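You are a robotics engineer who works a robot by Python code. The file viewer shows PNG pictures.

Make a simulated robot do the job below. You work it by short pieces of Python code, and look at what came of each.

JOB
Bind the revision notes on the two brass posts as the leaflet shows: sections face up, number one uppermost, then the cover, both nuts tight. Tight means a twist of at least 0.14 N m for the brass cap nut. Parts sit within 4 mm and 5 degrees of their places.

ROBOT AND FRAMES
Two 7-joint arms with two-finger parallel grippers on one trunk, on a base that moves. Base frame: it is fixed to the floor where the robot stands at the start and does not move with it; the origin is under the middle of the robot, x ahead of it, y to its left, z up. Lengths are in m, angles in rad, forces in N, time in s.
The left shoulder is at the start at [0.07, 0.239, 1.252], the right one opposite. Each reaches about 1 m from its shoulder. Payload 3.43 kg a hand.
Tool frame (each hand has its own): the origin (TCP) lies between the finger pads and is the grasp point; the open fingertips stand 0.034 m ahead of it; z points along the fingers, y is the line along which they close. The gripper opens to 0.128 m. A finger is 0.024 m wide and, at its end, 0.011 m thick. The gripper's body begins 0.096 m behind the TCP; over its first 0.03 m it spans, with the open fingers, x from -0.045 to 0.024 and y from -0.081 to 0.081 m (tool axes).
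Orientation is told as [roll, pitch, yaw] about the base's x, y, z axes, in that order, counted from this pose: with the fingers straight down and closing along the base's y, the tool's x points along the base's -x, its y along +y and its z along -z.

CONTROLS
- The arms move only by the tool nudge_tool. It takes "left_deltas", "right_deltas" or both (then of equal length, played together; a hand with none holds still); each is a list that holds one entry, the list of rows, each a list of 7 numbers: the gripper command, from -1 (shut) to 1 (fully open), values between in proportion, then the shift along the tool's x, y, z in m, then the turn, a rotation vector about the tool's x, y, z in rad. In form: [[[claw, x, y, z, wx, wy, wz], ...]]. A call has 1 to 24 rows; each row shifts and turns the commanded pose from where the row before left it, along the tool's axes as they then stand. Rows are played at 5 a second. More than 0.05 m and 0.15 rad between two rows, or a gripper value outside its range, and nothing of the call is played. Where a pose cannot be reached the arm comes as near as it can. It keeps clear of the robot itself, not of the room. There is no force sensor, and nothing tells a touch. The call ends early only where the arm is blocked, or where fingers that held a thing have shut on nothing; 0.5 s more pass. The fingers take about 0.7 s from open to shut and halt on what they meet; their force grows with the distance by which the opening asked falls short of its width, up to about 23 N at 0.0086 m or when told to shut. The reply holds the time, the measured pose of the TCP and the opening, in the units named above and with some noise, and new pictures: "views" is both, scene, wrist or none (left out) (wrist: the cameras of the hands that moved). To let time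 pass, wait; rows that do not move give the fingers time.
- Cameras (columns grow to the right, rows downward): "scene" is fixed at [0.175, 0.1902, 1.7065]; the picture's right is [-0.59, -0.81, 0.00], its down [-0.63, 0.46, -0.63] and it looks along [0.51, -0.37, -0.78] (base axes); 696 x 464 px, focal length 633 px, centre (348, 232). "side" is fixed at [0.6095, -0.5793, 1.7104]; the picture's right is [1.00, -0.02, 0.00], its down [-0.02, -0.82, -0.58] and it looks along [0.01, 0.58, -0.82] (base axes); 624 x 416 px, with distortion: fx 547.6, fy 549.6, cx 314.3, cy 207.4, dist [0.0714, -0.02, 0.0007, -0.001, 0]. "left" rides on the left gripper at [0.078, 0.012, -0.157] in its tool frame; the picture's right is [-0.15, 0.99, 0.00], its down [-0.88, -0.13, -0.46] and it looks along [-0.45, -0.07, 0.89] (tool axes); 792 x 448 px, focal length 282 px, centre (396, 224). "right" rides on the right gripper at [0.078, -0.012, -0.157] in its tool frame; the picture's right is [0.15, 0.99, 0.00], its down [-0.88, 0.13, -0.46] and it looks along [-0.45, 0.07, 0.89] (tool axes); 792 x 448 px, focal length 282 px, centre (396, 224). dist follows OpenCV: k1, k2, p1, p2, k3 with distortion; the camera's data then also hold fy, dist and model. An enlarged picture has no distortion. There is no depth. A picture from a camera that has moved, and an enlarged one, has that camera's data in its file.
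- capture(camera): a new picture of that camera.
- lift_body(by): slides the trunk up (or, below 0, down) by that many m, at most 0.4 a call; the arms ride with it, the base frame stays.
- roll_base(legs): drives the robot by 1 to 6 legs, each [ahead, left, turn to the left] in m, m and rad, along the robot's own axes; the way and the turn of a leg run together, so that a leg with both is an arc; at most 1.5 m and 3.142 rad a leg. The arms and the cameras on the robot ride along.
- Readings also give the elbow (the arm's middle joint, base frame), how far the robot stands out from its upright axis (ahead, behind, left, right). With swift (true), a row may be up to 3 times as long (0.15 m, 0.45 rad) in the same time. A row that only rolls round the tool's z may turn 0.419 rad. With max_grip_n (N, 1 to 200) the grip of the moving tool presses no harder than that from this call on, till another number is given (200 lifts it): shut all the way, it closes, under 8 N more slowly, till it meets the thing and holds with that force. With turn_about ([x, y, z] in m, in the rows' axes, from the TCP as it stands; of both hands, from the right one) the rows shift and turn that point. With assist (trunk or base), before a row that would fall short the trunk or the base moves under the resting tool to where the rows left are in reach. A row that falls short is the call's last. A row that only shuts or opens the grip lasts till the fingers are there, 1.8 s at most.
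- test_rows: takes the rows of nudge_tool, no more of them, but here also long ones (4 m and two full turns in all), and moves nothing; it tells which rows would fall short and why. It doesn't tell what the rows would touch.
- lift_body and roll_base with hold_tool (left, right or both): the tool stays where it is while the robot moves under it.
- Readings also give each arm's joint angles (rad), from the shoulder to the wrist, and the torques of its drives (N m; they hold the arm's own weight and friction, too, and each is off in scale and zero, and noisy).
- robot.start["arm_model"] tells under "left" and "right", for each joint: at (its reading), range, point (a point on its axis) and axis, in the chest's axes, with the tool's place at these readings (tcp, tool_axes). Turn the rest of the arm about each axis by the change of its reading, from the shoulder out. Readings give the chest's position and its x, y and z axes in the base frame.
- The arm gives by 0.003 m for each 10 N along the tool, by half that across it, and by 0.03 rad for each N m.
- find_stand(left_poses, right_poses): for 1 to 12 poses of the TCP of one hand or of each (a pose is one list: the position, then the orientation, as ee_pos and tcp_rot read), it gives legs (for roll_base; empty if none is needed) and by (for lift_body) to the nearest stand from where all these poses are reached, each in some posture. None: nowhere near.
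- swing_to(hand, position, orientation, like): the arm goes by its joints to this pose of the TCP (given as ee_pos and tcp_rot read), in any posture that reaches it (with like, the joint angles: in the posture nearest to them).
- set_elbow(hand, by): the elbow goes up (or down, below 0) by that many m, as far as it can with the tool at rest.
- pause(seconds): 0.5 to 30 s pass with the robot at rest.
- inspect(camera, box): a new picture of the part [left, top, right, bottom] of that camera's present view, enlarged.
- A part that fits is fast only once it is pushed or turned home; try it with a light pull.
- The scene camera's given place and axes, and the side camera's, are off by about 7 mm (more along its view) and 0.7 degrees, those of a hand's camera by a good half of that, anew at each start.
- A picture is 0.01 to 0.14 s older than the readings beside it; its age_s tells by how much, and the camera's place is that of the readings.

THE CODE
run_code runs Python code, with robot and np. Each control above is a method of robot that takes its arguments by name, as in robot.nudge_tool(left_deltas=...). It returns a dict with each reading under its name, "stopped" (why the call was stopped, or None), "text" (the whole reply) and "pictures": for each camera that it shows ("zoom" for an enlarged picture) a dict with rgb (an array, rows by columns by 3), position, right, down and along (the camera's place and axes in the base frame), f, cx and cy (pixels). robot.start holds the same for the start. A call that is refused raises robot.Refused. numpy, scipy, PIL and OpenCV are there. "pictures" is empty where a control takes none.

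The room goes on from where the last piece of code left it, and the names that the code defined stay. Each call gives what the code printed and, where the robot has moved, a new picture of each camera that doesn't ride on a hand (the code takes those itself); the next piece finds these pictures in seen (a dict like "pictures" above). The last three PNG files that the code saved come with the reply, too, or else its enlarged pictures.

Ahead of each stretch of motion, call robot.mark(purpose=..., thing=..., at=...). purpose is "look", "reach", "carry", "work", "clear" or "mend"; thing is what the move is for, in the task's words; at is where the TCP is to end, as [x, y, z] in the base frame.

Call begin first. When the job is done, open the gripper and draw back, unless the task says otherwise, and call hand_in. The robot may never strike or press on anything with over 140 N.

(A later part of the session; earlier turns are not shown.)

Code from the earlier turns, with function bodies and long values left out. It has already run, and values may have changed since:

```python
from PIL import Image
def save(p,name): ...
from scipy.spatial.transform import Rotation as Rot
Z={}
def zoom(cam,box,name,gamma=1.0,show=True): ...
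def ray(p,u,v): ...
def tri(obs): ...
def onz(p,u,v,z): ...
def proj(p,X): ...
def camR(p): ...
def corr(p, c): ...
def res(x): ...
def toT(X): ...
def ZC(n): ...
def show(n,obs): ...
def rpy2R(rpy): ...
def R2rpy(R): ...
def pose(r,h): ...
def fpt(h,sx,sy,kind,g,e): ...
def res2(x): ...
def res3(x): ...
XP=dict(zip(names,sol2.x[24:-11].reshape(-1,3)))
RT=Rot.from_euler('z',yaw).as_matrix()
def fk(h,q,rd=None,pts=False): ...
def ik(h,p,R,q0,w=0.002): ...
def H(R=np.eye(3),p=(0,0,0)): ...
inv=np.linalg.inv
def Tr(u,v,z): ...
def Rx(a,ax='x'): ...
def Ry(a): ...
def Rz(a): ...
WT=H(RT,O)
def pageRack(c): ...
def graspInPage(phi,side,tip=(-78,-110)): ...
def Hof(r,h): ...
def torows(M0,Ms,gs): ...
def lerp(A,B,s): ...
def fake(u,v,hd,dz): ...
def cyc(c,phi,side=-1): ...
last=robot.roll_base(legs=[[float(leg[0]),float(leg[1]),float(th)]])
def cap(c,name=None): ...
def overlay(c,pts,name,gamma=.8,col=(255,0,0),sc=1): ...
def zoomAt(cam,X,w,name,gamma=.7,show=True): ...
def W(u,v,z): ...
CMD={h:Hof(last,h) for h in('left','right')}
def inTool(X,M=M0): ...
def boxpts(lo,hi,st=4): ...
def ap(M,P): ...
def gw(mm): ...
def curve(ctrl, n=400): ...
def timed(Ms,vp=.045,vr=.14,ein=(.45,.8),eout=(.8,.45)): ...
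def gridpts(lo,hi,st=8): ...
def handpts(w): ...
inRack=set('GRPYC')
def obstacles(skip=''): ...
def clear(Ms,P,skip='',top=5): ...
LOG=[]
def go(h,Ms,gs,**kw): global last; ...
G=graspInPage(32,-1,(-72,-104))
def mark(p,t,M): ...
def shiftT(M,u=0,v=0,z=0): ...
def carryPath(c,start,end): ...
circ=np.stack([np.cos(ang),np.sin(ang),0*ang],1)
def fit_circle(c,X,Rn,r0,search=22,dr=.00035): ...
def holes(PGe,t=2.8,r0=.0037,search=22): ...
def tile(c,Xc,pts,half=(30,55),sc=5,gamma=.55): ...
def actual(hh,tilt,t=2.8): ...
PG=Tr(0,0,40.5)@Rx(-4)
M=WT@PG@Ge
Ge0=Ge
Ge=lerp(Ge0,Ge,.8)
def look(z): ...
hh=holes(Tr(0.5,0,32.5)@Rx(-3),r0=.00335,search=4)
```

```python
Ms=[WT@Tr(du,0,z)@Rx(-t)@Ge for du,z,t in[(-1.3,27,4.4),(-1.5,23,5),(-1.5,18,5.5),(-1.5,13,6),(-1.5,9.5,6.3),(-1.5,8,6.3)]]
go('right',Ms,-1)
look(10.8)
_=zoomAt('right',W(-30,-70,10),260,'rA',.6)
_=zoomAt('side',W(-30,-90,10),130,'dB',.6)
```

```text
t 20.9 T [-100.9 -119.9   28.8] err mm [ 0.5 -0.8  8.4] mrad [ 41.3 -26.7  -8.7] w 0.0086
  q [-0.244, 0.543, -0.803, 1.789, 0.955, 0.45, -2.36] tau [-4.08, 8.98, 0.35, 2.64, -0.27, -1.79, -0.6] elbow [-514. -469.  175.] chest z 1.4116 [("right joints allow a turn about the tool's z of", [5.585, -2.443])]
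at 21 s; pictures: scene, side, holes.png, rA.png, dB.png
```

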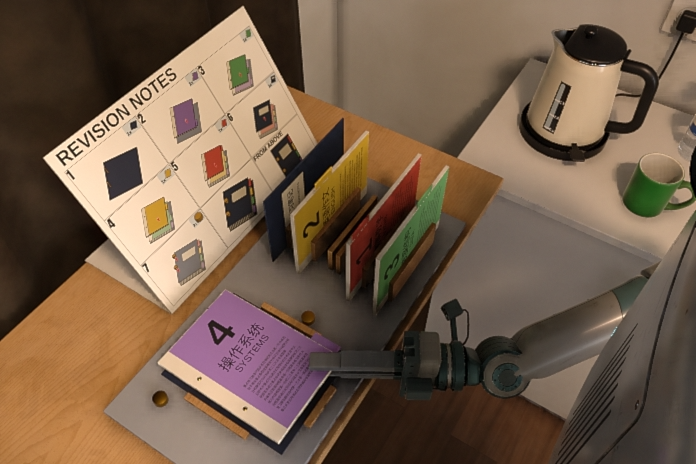

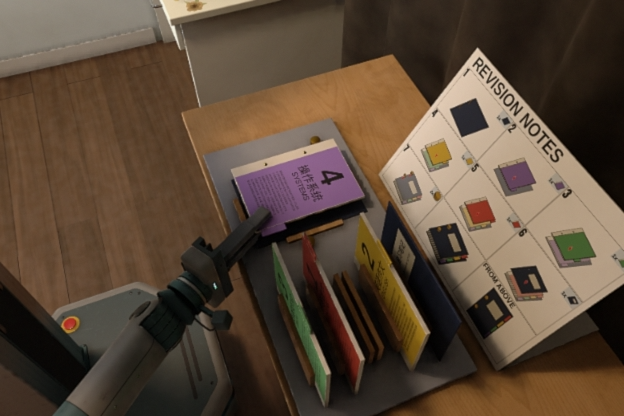

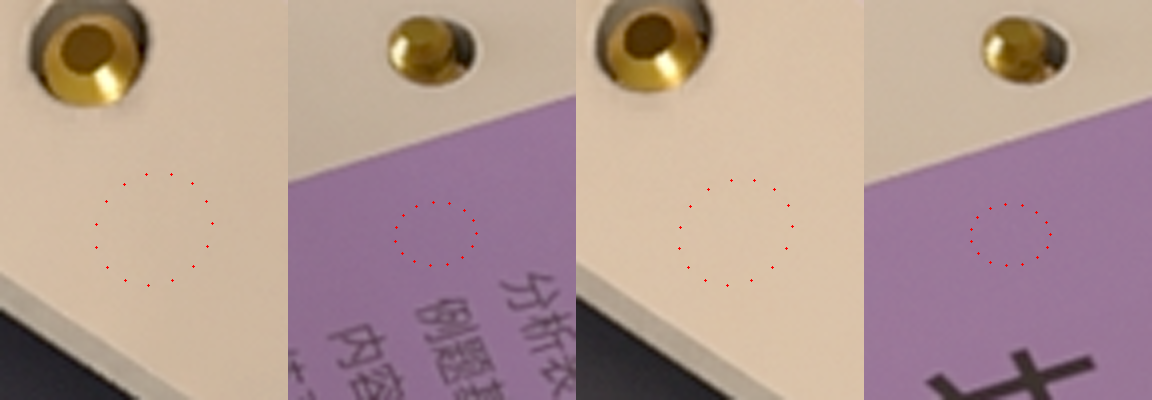

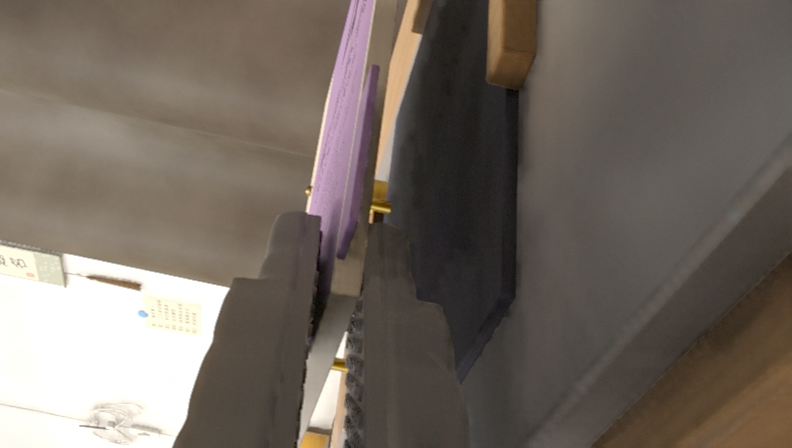

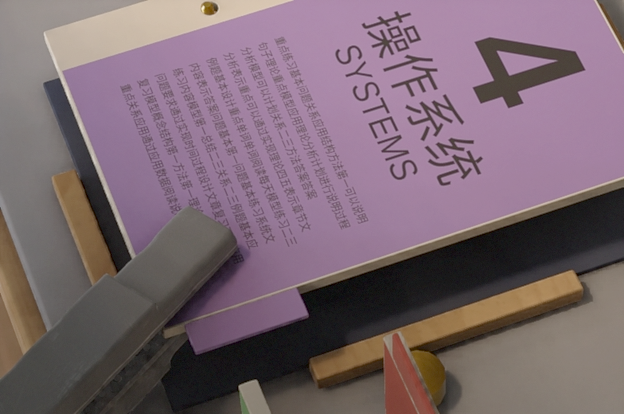

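```python
hh=holes(Tr(1.2,0,31)@Rx(1),r0=.00335,search=4)
PG=Tr(-1.2,0,33)@Rx(-3)
mark('mend','section 4',WT@PG@Ge)
Ms=[WT@Tr(du,0,z)@Rx(-t)@Ge for du,z,t in[(-1.4,16,5.3),(-1.3,27,4),(-1.2,33,3)]]
go('right',Ms,-1)
hh=holes(Tr(0,0,33)@Rx(-3),r0=.00335,search=6)
_=zoomAt('right',W(40,0,20),140,'rA',.6)
```

```text
hole [-38.82  -0.34  33.95] [0.0001, 0.0001] dia [np.float64(6.9), np.float64(7.33)]
hole [41.22 -0.63 34.13] [0.0, 0.0] dia [np.float64(6.83), np.float64(7.26)]
mid [ 1.2  -0.48 34.04] yaw deg -0.21 pitch 0.13 len 80.04
t 22.1 T [-101.4 -120.4   40.4] err mm [-0.3 -0.8  1.8] mrad [-2.8  3.1  1.5] w 0.0056
  q [-0.272, 0.546, -0.759, 1.847, 0.988, 0.379, -2.377] tau [-0.04, 6.01, 3.19, 8.95, -0.67, 1.54, 0.02] elbow [-520. -466.  178.] chest z 1.4115 [("right joints allow a turn about the tool's z of", [5.585, -2.443])]
hole [-39.59  -0.46  35.23] [0.0, 0.0] dia [np.float64(6.85), np.float64(6.9)]
hole [40.52 -0.44 35.04] [0.0, 0.0] dia [np.float64(6.83), np.float64(6.9)]
mid [ 0.47 -0.45 35.13] yaw deg 0.02 pitch -0.13 len 80.11
at 22 s; pictures: scene, side, holes.png, rA.png
```

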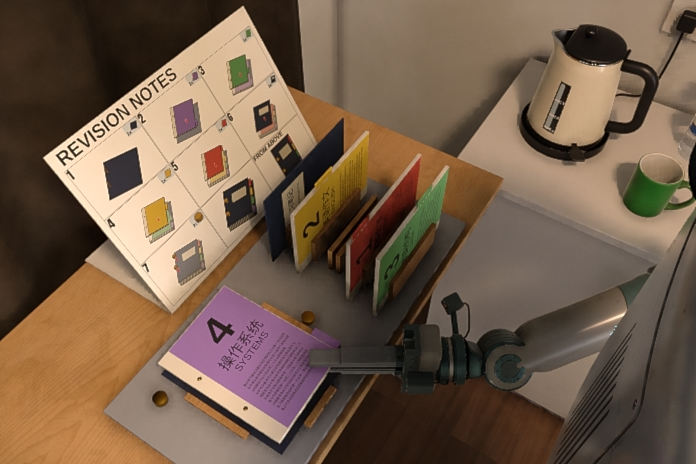

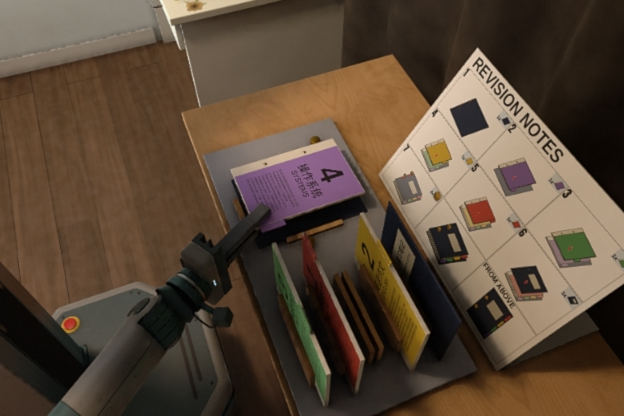

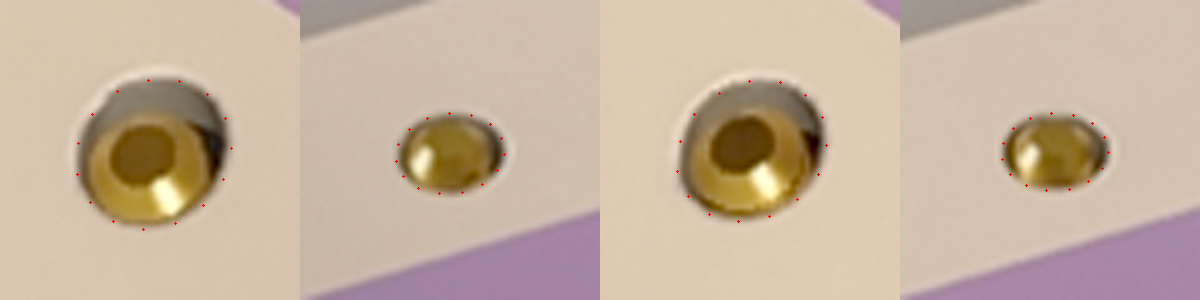

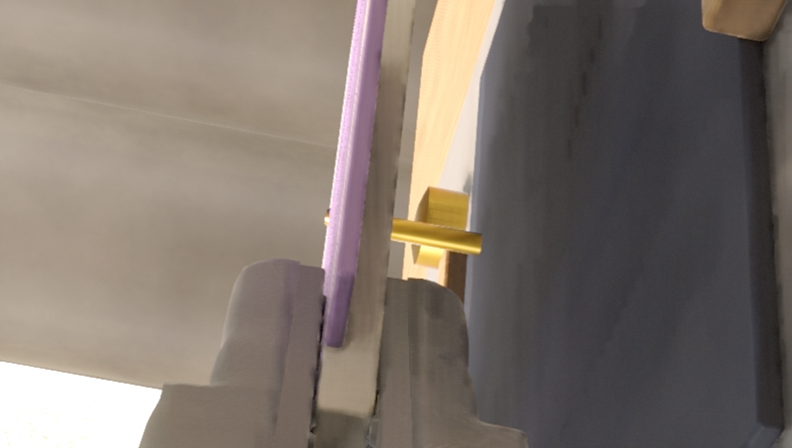

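```python
mark('carry','section 4',WT@Tr(0,0,8)@Rx(-6)@Ge)
Ms=[WT@Tr(du,dv,z)@Rx(-t)@Ge for du,dv,z,t in[(-1.8,.6,33,3),(-1.8,.6,31.5,3),(-1.8,.6,29,3)]]
go('right',Ms,-1)
hh=holes(Tr(0,0,29.5)@Rx(-3),r0=.00335,search=6)
```

```text
t 23.3 T [-102.3 -120.3   34.8] err mm [-0.6 -1.3  0.2] mrad [ 0.7 -0.6  3.7] w 0.0056
  q [-0.258, 0.55, -0.782, 1.824, 0.981, 0.407, -2.363] tau [1.4, 7.42, 3.05, 8.5, -0.63, 1.55, 0.08] elbow [-515. -474.  176.] chest z 1.4128 [("right joints allow a turn about the tool's z of", [5.585, -2.443])]
hole [-39.92   0.07  31.03] [0.0001, 0.0001] dia [np.float64(7.19), np.float64(6.94)]
hole [40.13  0.14 30.96] [0.0001, 0.0001] dia [np.float64(6.94), np.float64(7.04)]
mid [ 0.1   0.11 30.99] yaw deg 0.05 pitch -0.04 len 80.04
at 23 s; pictures: scene, side, holes.png
```

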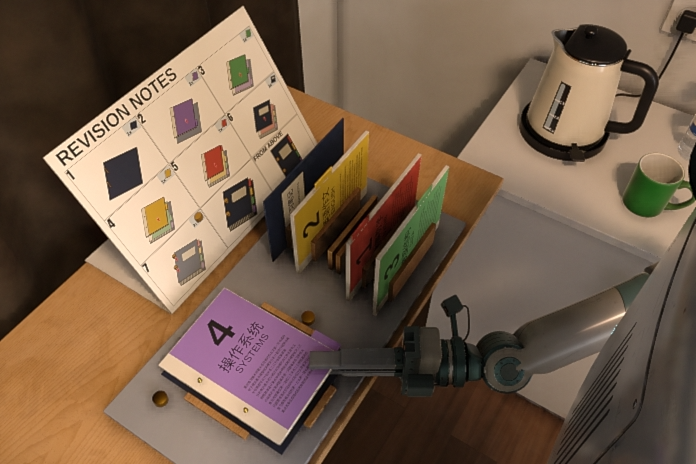

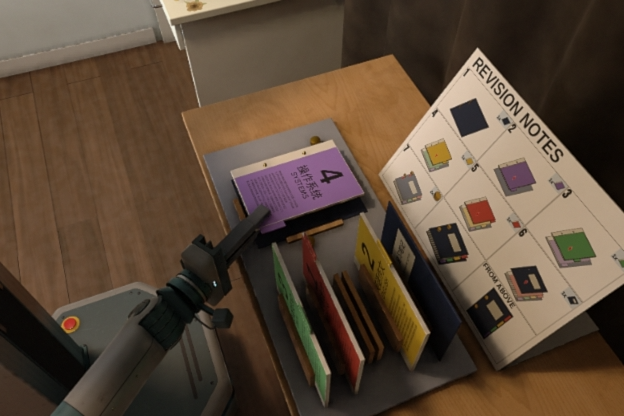

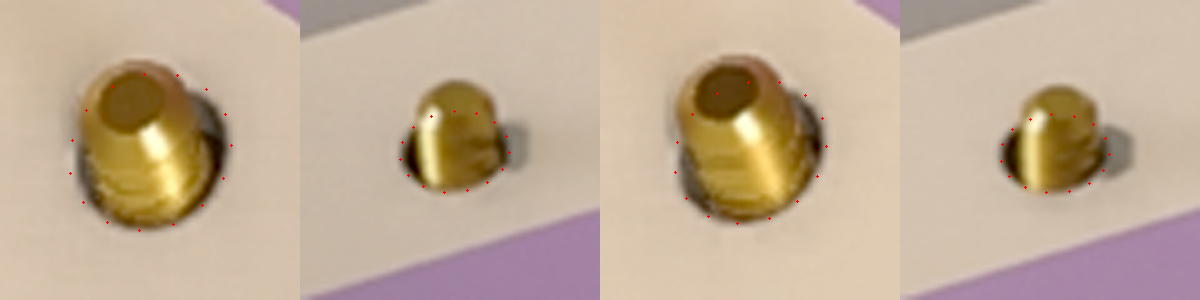

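```python
Ge=inv(WT@actual(hh,3))@CMD['right']
Ms=[WT@Tr(0,0,z)@Rx(-t)@Ge for z,t in[(25,3.3),(20,4),(15,4.9),(11,5.6),(8.7,6)]]
go('right',Ms,-1)
look(11.5)
_=zoomAt('right',W(-30,-70,10),260,'rA',.6)
```

```text
t 24.6 T [-103.3 -118.5   22.3] err mm [-1.3 -0.1  1.1] mrad [2.3 0.2 1.8] w 0.0056
  q [-0.267, 0.534, -0.77, 1.801, 0.967, 0.391, -2.398] tau [-0.07, 5.76, 3.18, 9.02, -0.37, 1.5, 0.08] elbow [-518. -463.  174.] chest z 1.4128 [("right joints allow a turn about the tool's z of", [5.585, -2.443])]
at 25 s; pictures: scene, side, holes.png, rA.png
```

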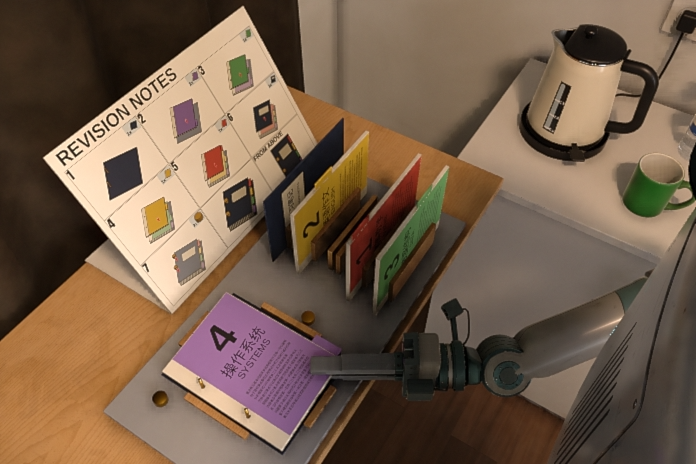

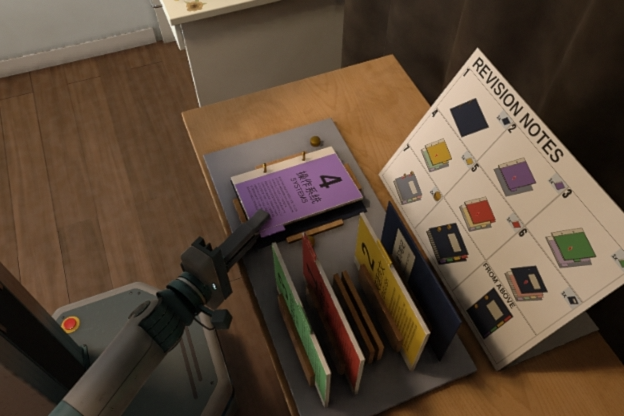

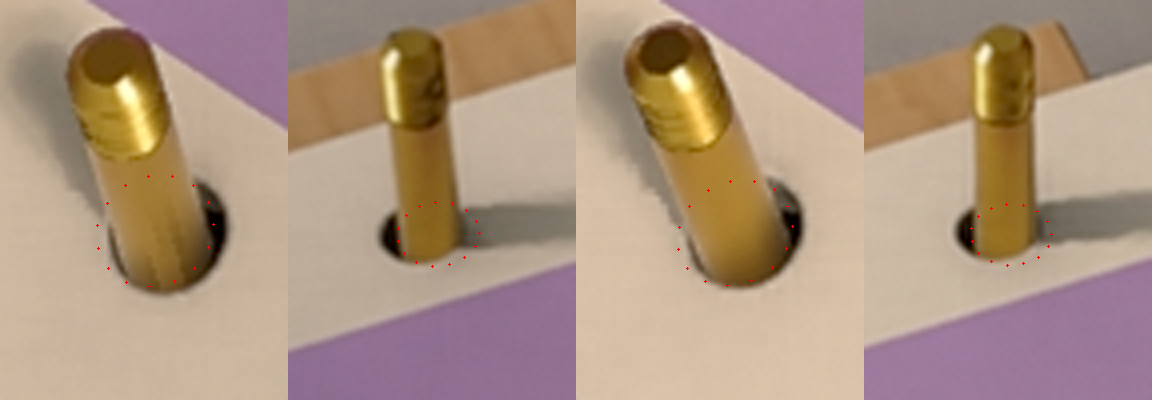

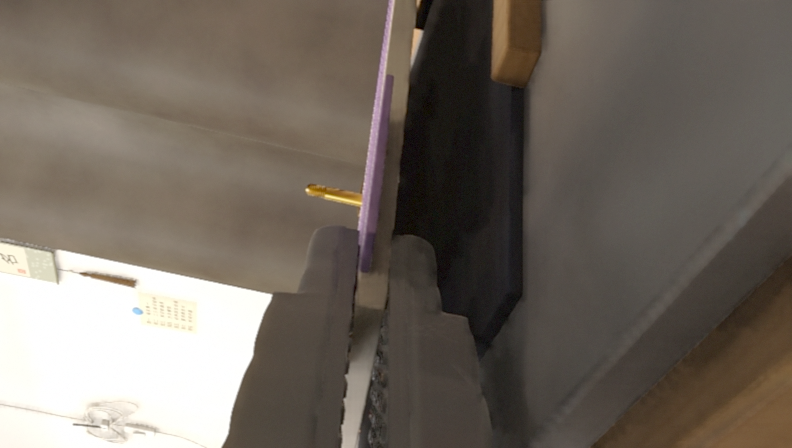

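```python
def release(name,t=5.6,dist=(6,17,29,41,54,66)):
    M=CMD['right'];d=M[:3,2].copy();d[2]=0;d/=np.linalg.norm(d)
    up=(13-t)/2-1.5
    Ms=[shiftT(M,0,0,up)]+[H(M[:3,:3],M[:3,3]-d*s/1000+[0,0,up/1000]) for s in dist]
    mark('clear',name,Ms[-1]);go('right',Ms,gw(13))
release('section 4')
_=zoomAt('right',W(-30,-70,10),300,'rA',.6)
_=zoomAt('scene',W(0,-65,5),240,'sB');_=zoomAt('side',W(0,-65,5),170,'dB')
```

```text
t 26.5 T [-158.8 -153.7   24.3] err mm [-0.8 -0.6  0.9] mrad [1.8 1.1 1.7] w 0.0127
  q [-0.363, 0.642, -0.798, 1.857, 0.937, 0.503, -2.367] tau [-3.08, 9.33, 2.2, 8.0, -0.57, 1.2, 0.04] elbow [-545. -508.  204.] chest z 1.412 [("right joints allow a turn about the tool's z of", [5.585, -2.443])]
at 27 s; pictures: scene, side, rA.png, sB.png, dB.png
```

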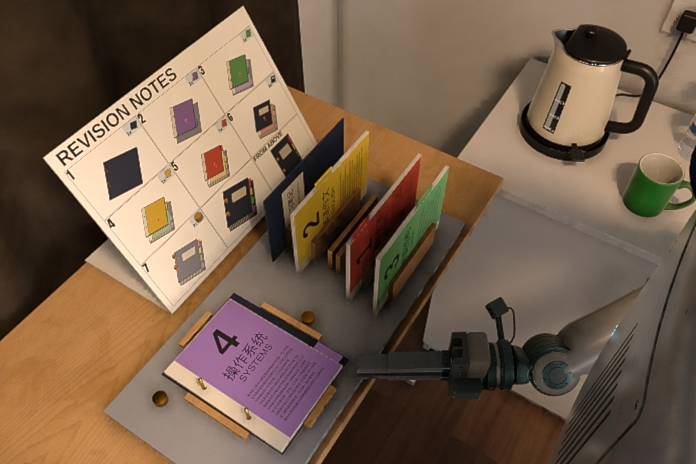

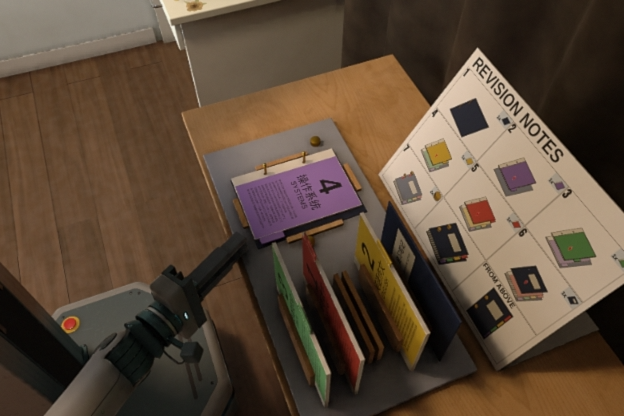

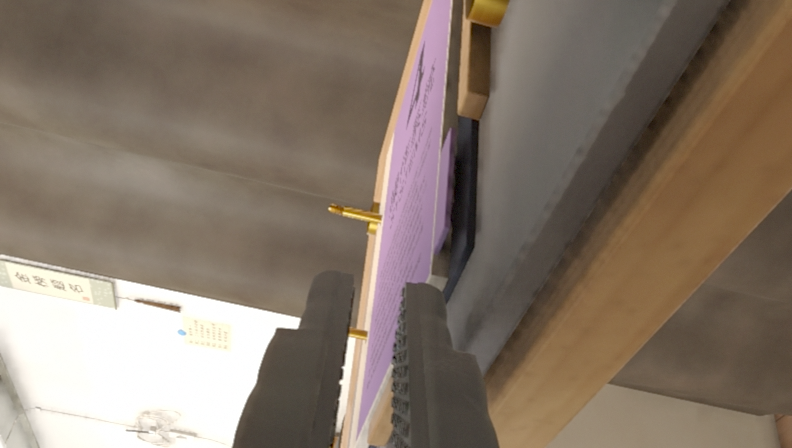

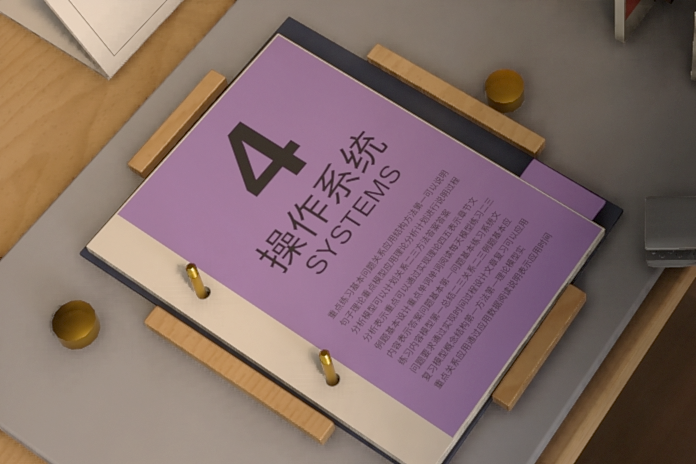

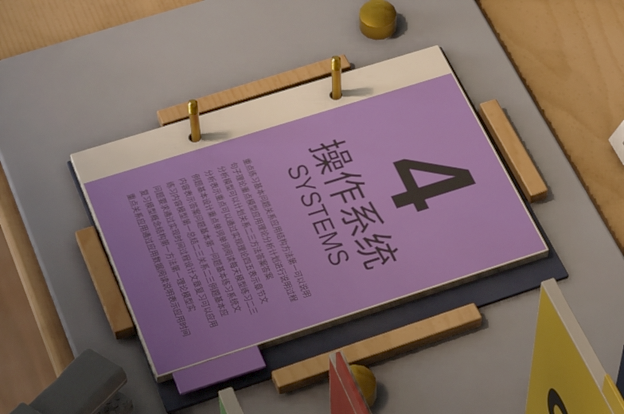

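```python
a,b=ZC('sB'),ZC('dB')
show('FR',[(a,279.5,33),(b,549,251)]);show('FL',[(a,86,248),(b,438,45)]);show('NR',[(a,606,226),(b,157.5,376.5)])
def returnPath(c,start,g):
    u=toT(g[:3,3])[0];s0=toT(start[:3,3])
    def at(u,v,z,s): return H(lerp(start,g,s)[:3,:3],W(u,v,z))
    if c=='G': mid=[at(-175,-185,s0[2]+45,.04),at(-180,-350,190,.55),at(-125,-500,210,.97)]
    else: mid=[at(-170,-180,s0[2]+50,.04),at(-150,-320,220,.5),at(u-25,-490,235,.97)]
    return curve([start]+mid+[g@Tr(0,0,-100),g@Tr(0,0,-45),g])
g=shiftT(pageRack('G')@G,0,-.3,-.3)
rp=timed(returnPath('G',CMD['right'],g),eout=(.75,.55,.35,.15))
dense=returnPath('G',CMD['right'],g)[::6]
print(len(rp),clear(dense,handpts(26),top=8));print([toT(M[:3,3]).round() for M in rp[-8:]])
print(robot.test_rows(right_deltas=[torows(CMD['right'],rp[:24],[0]*30)])['text'])
```

```text
FR [0.7096 0.0139 0.8705] [ 101.9 -137.7    6.4] [0.0, 0.0]
FL [0.6576 0.1538 0.87  ] [104.   11.6   5.9] [0.0002, 0.0002]
NR [ 0.5135 -0.0596  0.872 ] [-107.6 -135.4    7.9] [0.0001, 0.0001]
20 [('mat', (0.0, 0)), ('table', (3.6, 0)), ('kettle', (7.8, 27)), ('sheetG', (10.0, 66)), ('sheetR', (13.9, 65)), ('back', (14.3, 0)), ('gN', (29.2, 0)), ('wallG', (56.7, 66))]
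[array([-143., -449.,  203.]), array([-133., -475.,  204.]), array([-120., -503.,  202.]), array([-101., -511.,  174.]), array([-100., -483.,  155.]), array([-100., -462.,  142.]), array([-100., -448.,  134.]), array([-100., -442.,  130.])]
every row is in reach
at 27 s; pictures: scene, side
```

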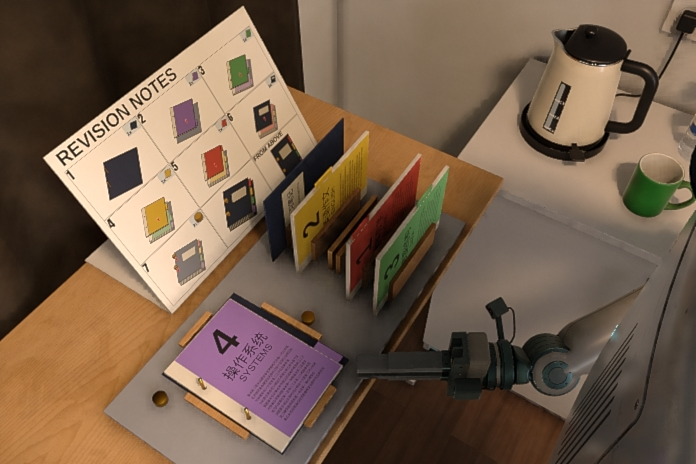

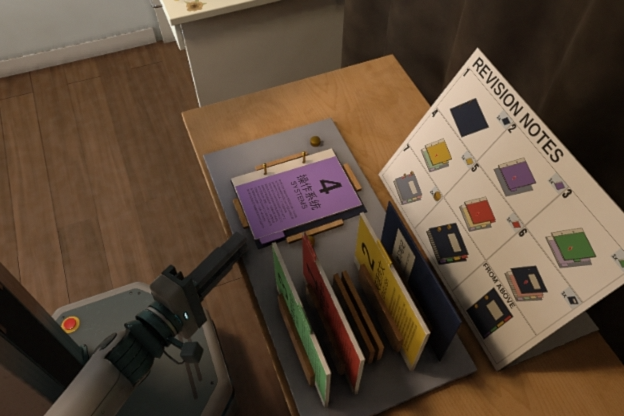

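```python
a=zoomAt('scene',W(-105,-120,5),116,'sB',show=False);b=zoomAt('side',W(-105,-120,5),104,'dB',show=False);c=zoomAt('right',W(-105,-120,5),132,'rB',show=False)
pts=[W(-107.4,-134.6,z) for z in(6.2,.6)]
Image.fromarray(np.concatenate([tile(x,W(-107,-130,5),pts,(50,50),4,.5) for x in(a,b,c)],1)).save('corner.png')
mark('reach','section 3',g)
go('right',rp,[gw(x) for x in np.interp(np.arange(len(rp)),[2,5],[13,26])])
c=zoomAt('right',W(-100,-430,135),200,'rA')
```

```text
t 31.1 T [-102.8 -443.   130.6] err mm [-2.6 -0.4  0.2] mrad [ 2.7  2.1 -3.3] w 0.0259
  q [0.195, 1.33, -0.744, 1.616, -0.716, 1.124, -1.922] tau [7.36, 23.85, 9.18, 1.87, 0.83, 0.48, 0.07] elbow [-398. -679.  432.] chest z 1.4126 [("right joints allow a turn about the tool's z of", [5.061, -1.222])]
at 31 s; pictures: scene, side, corner.png, rA.png
```

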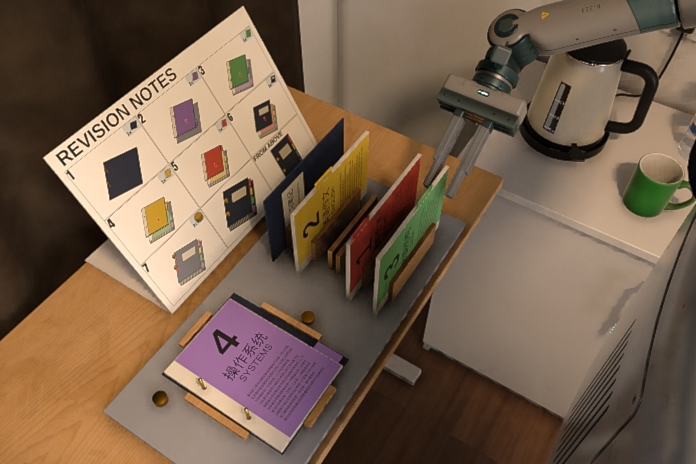

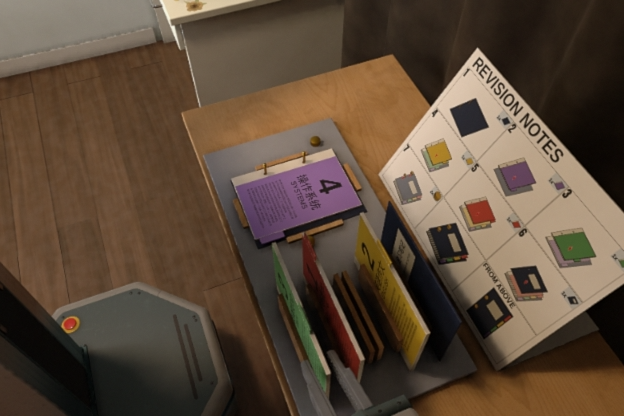

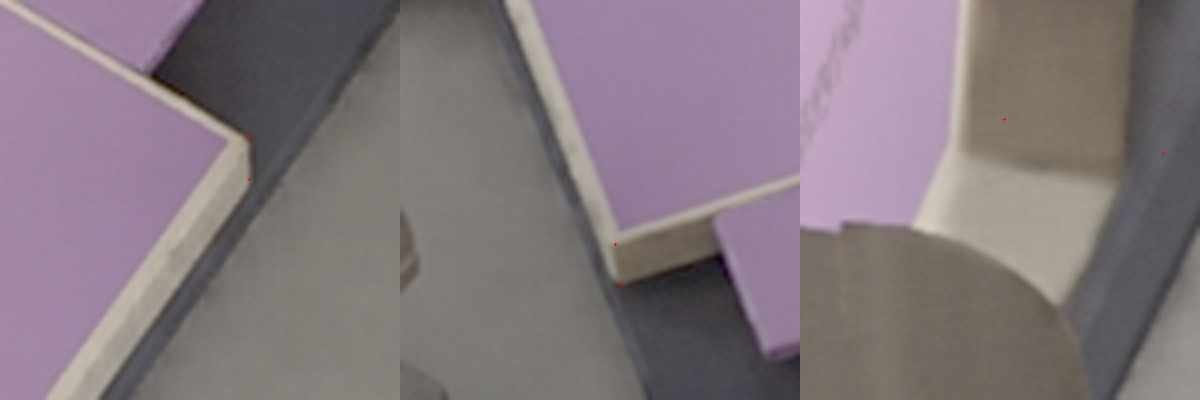

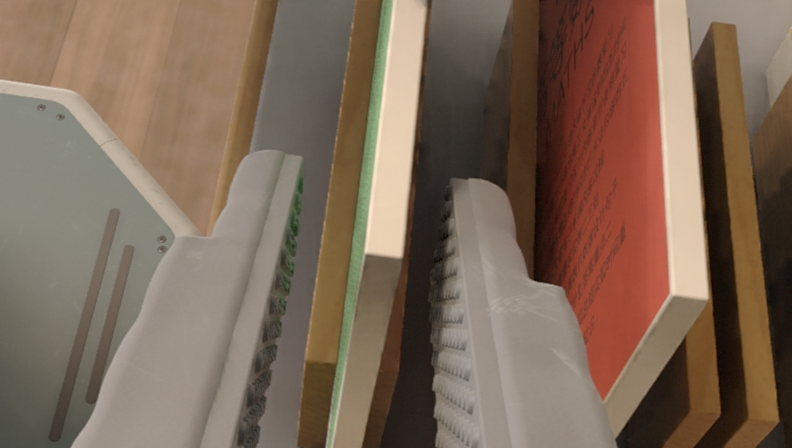

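```python
def fetch(c,name,du,PG,Gx,zfin):
    go('right',[shiftT(CMD['right'],du)],-1)
    assert last['right_width']>0.0015
    cp=timed(carryPath(c,CMD['right'],WT@PG@Gx),ein=(.3,.6,.9),eout=(.8,.5,.25,.1),vp=.047,vr=.145)
    t=robot.test_rows(right_deltas=[torows(CMD['right'],cp[:24],[-1]*30)])['text'];print(len(cp),t);assert 'every row' in t
    mark('carry',name,WT@Tr(0,0,zfin)@Rx(-6)@Gx)
    go('right',cp,-1);inRack.discard(c)
Gx=lerp(Ge0,Ge,.5)
PG=Tr(0,0,43)@Rx(-2)
fetch('G','section 3',.7,PG,Gx,14.3)
hh=holes(PG,r0=.00335,search=16)
```

```text
t 32.3 T [-101.7 -444.5  130.6] err mm [-2.2 -1.9  0.2] mrad [ 2.7 -2.1 -4.1] w 0.0058
  q [0.194, 1.33, -0.742, 1.616, -0.714, 1.121, -1.923] tau [5.57, 23.84, 7.86, 3.0, 0.8, 1.15, 0.15] elbow [-398. -679.  432.] chest z 1.4126 [("right joints allow a turn about the tool's z of", [5.061, -1.222])]
23 every row is in reach
STOPPED time_s: 33.7
left_ee_pos: [0.7037, 0.3281, 1.2911]
left_tcp_rot: [0.001, 0.003, 0.365]
left_width: 0.1279
left_joint angles: [1.592, 0.459, -1.269, 1.276, 1.494, -1.874, 0.808]
left_joint torques: [31.14, 0.95, 9.19, 1.41, 0.04, 0.08, -0.08]
left_elbow: [0.3928, 0.4365, 1.4309]
right_ee_pos: [0.6234, -0.3279, 1.1279]
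right_tcp_rot: [-0.007, 1.013, -1.208]
right_width: 0.0
right_joint angles: [0.241, 1.545, -0.658, 1.873, -0.606, 1.089, -1.749]
right_joint torques: [7.3, 23.76, 9.78, 0.42, 0.86, 0.43, -0.01]
right_elbow: [0.4348, -0.6902, 1.3892]
right joints allow a turn about the tool's z of: [4.712, -1.222]
trunk travel left (down, up): [-0.893, 0.047]
robot x, y, heading: [0.1007, -0.1045, 0.363]
stands out: [0.775, 0.299, 0.483, 0.736]
chest position: [0.1072, -0.1039, 1.4126]
chest axes: [[0.9341, 0.3569, -0.0037], [-0.3569, 0.9341, 0.0015], [0.004, -0.0001, 1.0]]
stopped in row 5 (right hand): the held thing left the tool; the commanded pose is now the measured one
Traceback (most recent call last):
  File "code37", line 11, in <module>
    fetch('G','section 3',.7,PG,Gx,14.3)
    ~~~~~^^^^^^^^^^^^^^^^^^^^^^^^^^^^^^^
  File "code37", line 8, in fetch
    go('right',cp,-1);inRack.discard(c)
    ~~^^^^^^^^^^^^^^^
  File "code20", line 53, in go
    if last['stopped']: print('STOPPED',last['text']);CMD[h]=Hof(last,h);raise RuntimeError('stopped')
                                                                         ^^^^^^^^^^^^^^^^^^^^^^^^^^^^^
RuntimeError: stopped
at 34 s; pictures: scene, side
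```

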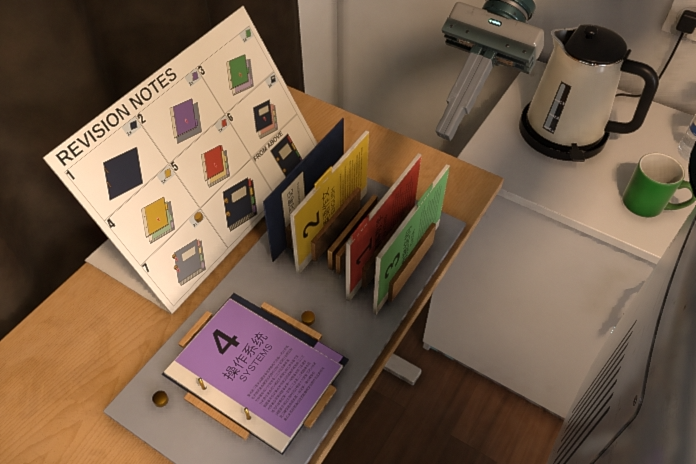

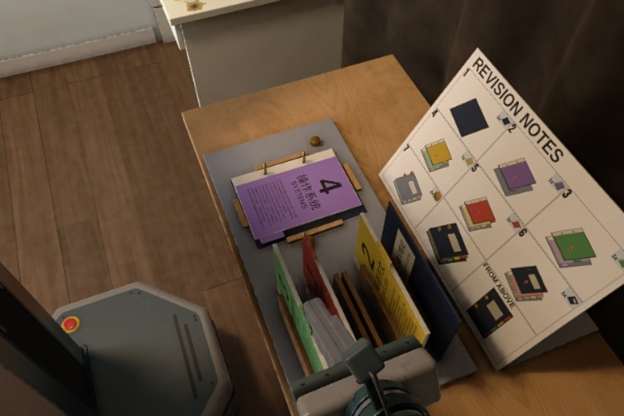

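```python
a=zoomAt('scene',W(-100,-340,70),260,'sB',show=False);overlay(a,XP.values(),'sB',sc=1.5)
b=zoomAt('side',W(-100,-300,70),200,'dB',show=False);overlay(b,XP.values(),'dB',sc=1.5)
c=cap('right');overlay(c,XP.values(),'rB',sc=1.5)
print(toT(last['right_ee_pos']))
```

```text
[-102.  -425.3  263.8]
at 34 s; pictures: sB.png, dB.png, rB.png
```

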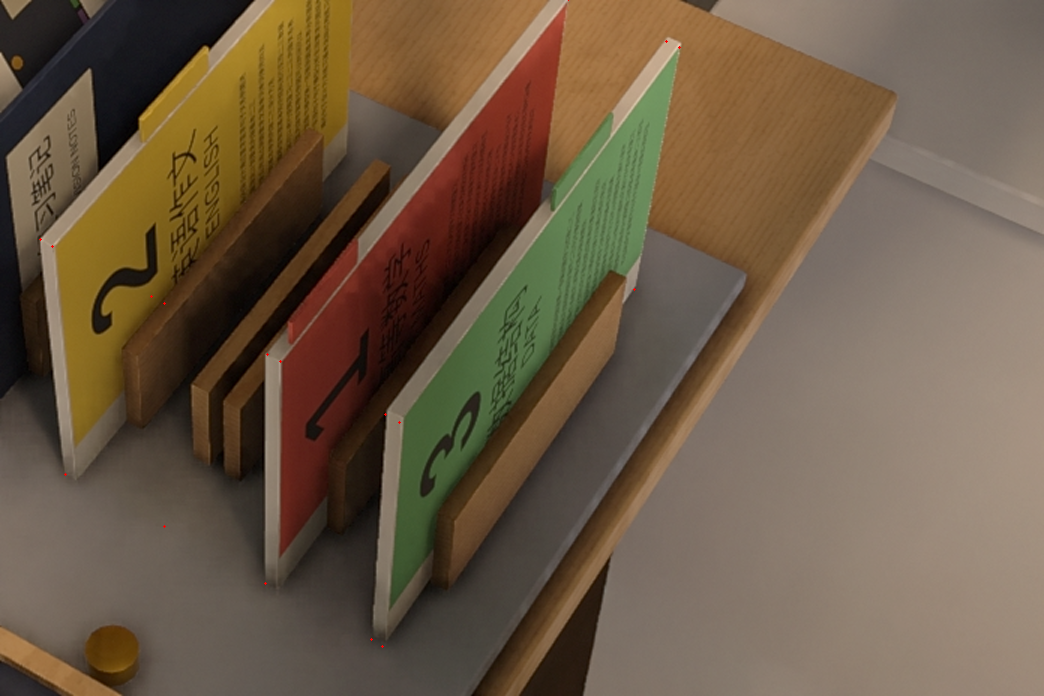

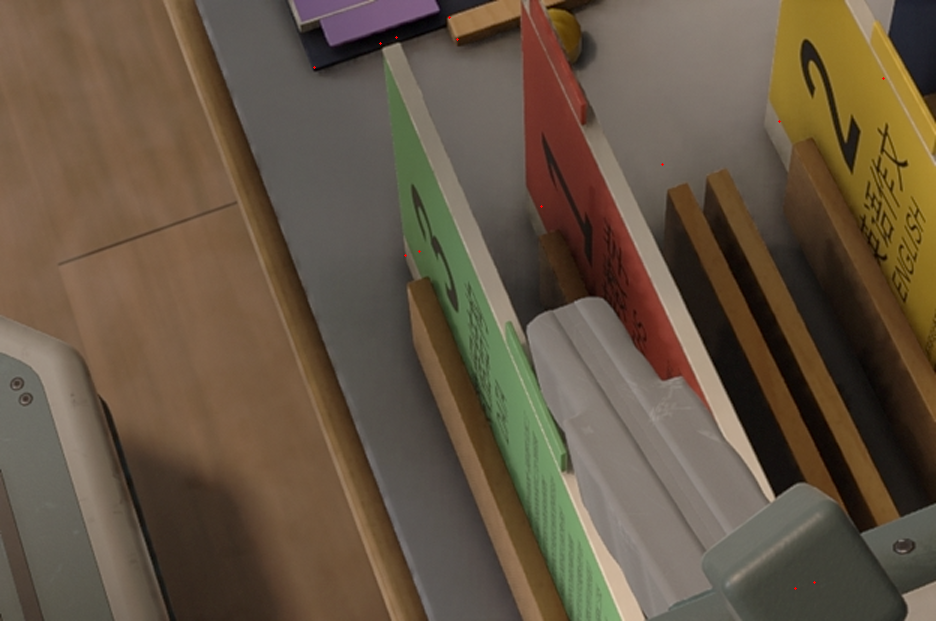

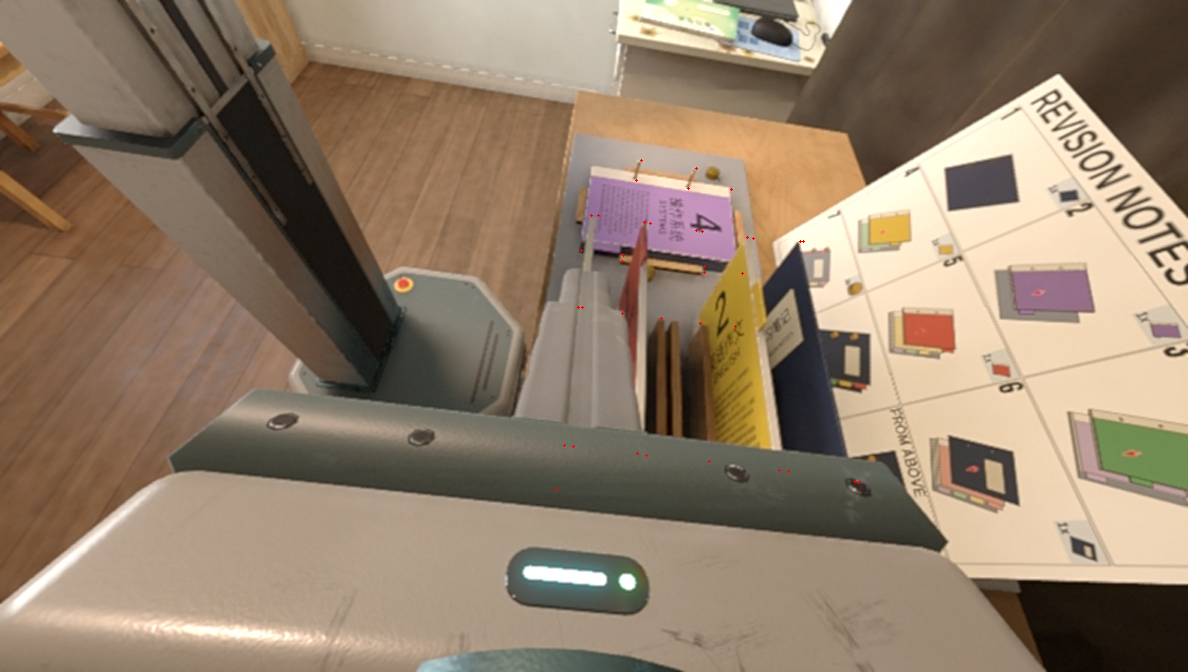

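```python
M=Hof(last,'right')
TP=np.array([[23.6,52,-104.5],[23.6,28,-104.5],[23.6,-28,-104.5],[23.6,-52,-104.5],[11.5,0,34.5],[11.5,0,0],[11.5,0,-40],[11.5,0,-70],[-11.5,0,34.5]])/1000
a=zoomAt('scene',ap(M,np.array([0,0,-.04])),200,'sB',show=False);overlay(a,ap(M,TP),'sB',sc=1.5)
b=zoomAt('side',ap(M,np.array([0,0,0.01])),140,'dB',show=False);overlay(b,ap(M,TP),'dB',sc=1.5)
c=zoomAt('right',ap(M,np.array([0.012,0,0.02])),400,'rB',show=False);overlay(c,np.r_[ap(M,TP),list(XP.values())],'rB',sc=1.5)
print((RT.T@Rot.from_matrix(M[:3,:3]@g[:3,:3].T).as_rotvec()*1000).round(1))
```

```text
[ 0.7  3.7 -0.8]
at 34 s; pictures: sB.png, dB.png, rB.png
```

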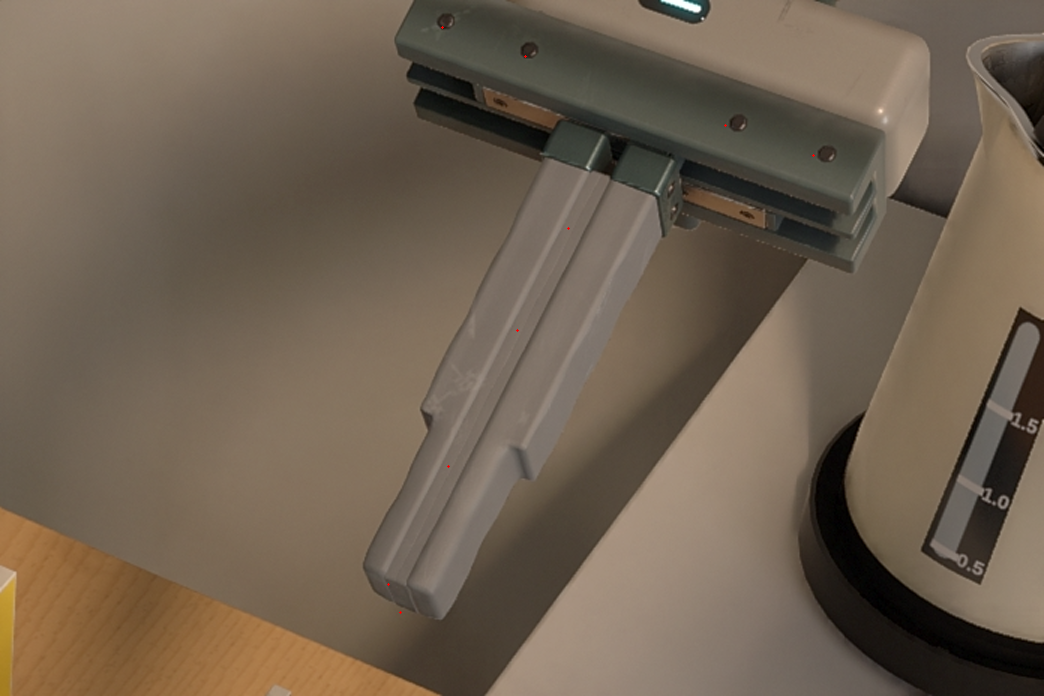

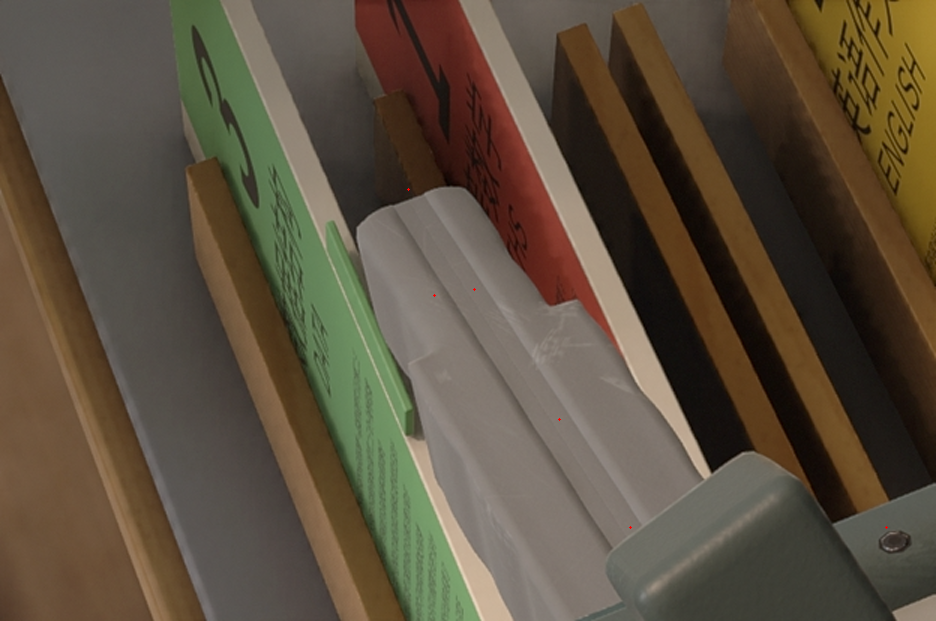

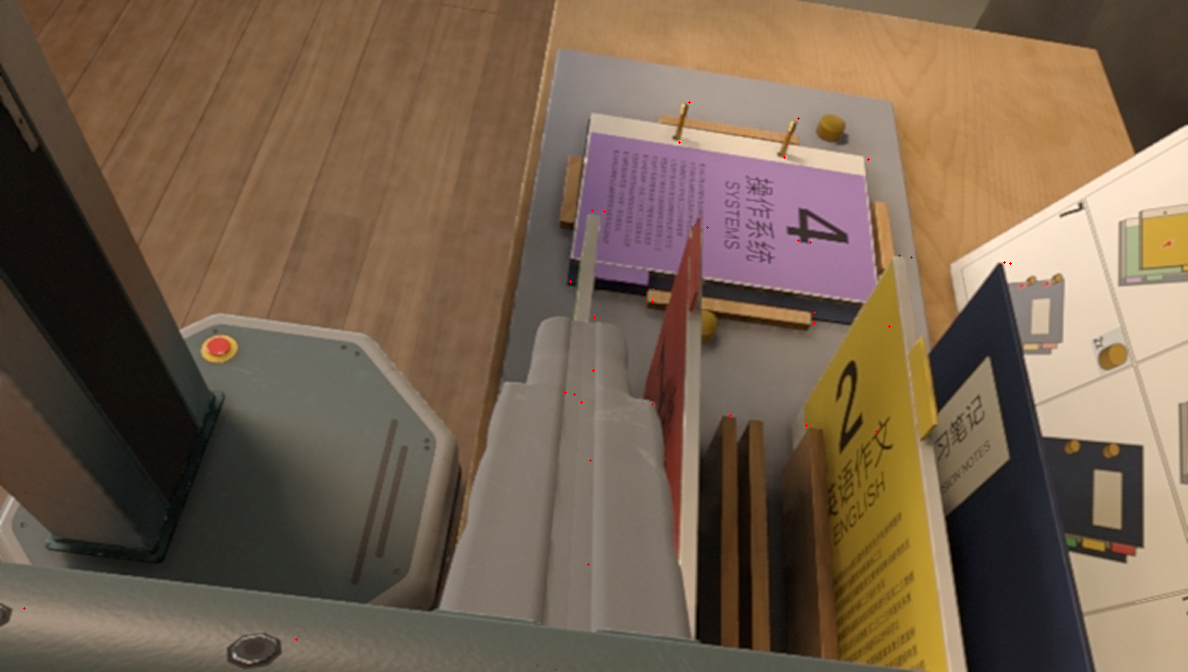

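```python
BOX=[320,160,460,239]
zoom('right',BOX,'seam',.8)
g=shiftT(pageRack('G')@G,.6,-2,-.3)
s0=CMD['right']
cv_=curve([s0,H(g[:3,:3],W(-99.6,-470,215)),g@Tr(0,0,-45),g])
rp=timed(cv_,vp=.035,eout=(.75,.5,.25))
print(len(rp),clear(cv_[::6],handpts(24),top=4))
mark('mend','section 3',g)
go('right',rp,gw(24))
_=zoom('right',BOX,'rA',.8)
```

```text
7 [('sheetG', (8.4, 63)), ('sheetR', (14.3, 64)), ('kettle', (16.8, 64)), ('wallG', (55.7, 66))]
t 35.7 T [-101.8 -442.6  130.7] err mm [-2.2  1.6  0.3] mrad [-3.3  0.  -2.7] w 0.024
  q [0.183, 1.325, -0.719, 1.618, -0.73, 1.126, -1.909] tau [8.22, 23.62, 8.77, 2.28, 0.78, 0.46, 0.12] elbow [-395. -675.  428.] chest z 1.4126 [("right joints allow a turn about the tool's z of", [5.061, -1.222])]
at 36 s; pictures: scene, side, seam.png, rA.png
```

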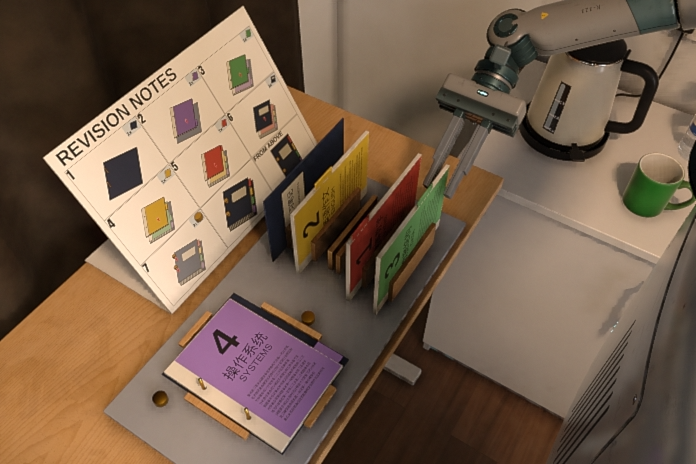

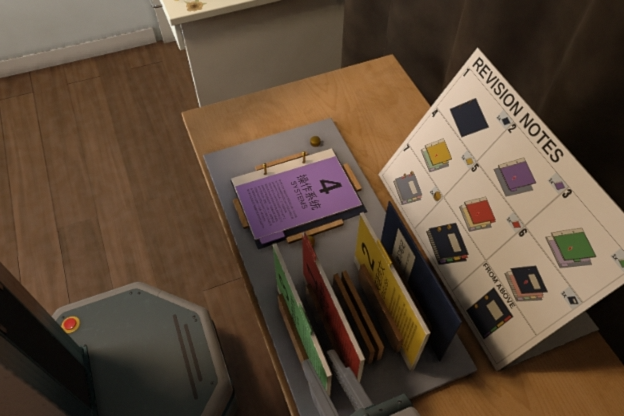

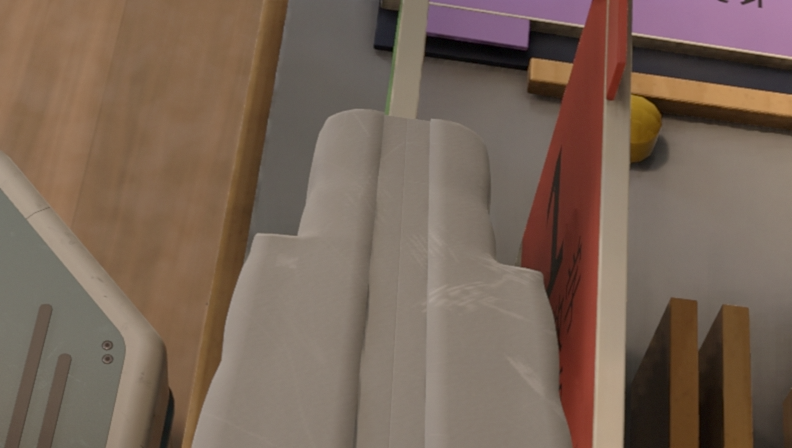

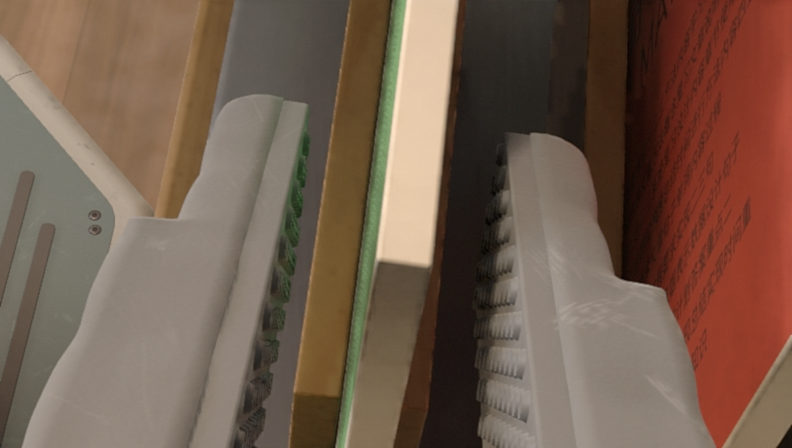

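```python
Z['open24']=Z['rA']
zoom('right',[100,240,310,340],'railL',.8);zoom('right',[460,285,660,385],'railR',.8);_=zoom('right',[330,0,610,300],'far',.8)
```

```text
at 36 s; pictures: railL.png, railR.png, far.png
```

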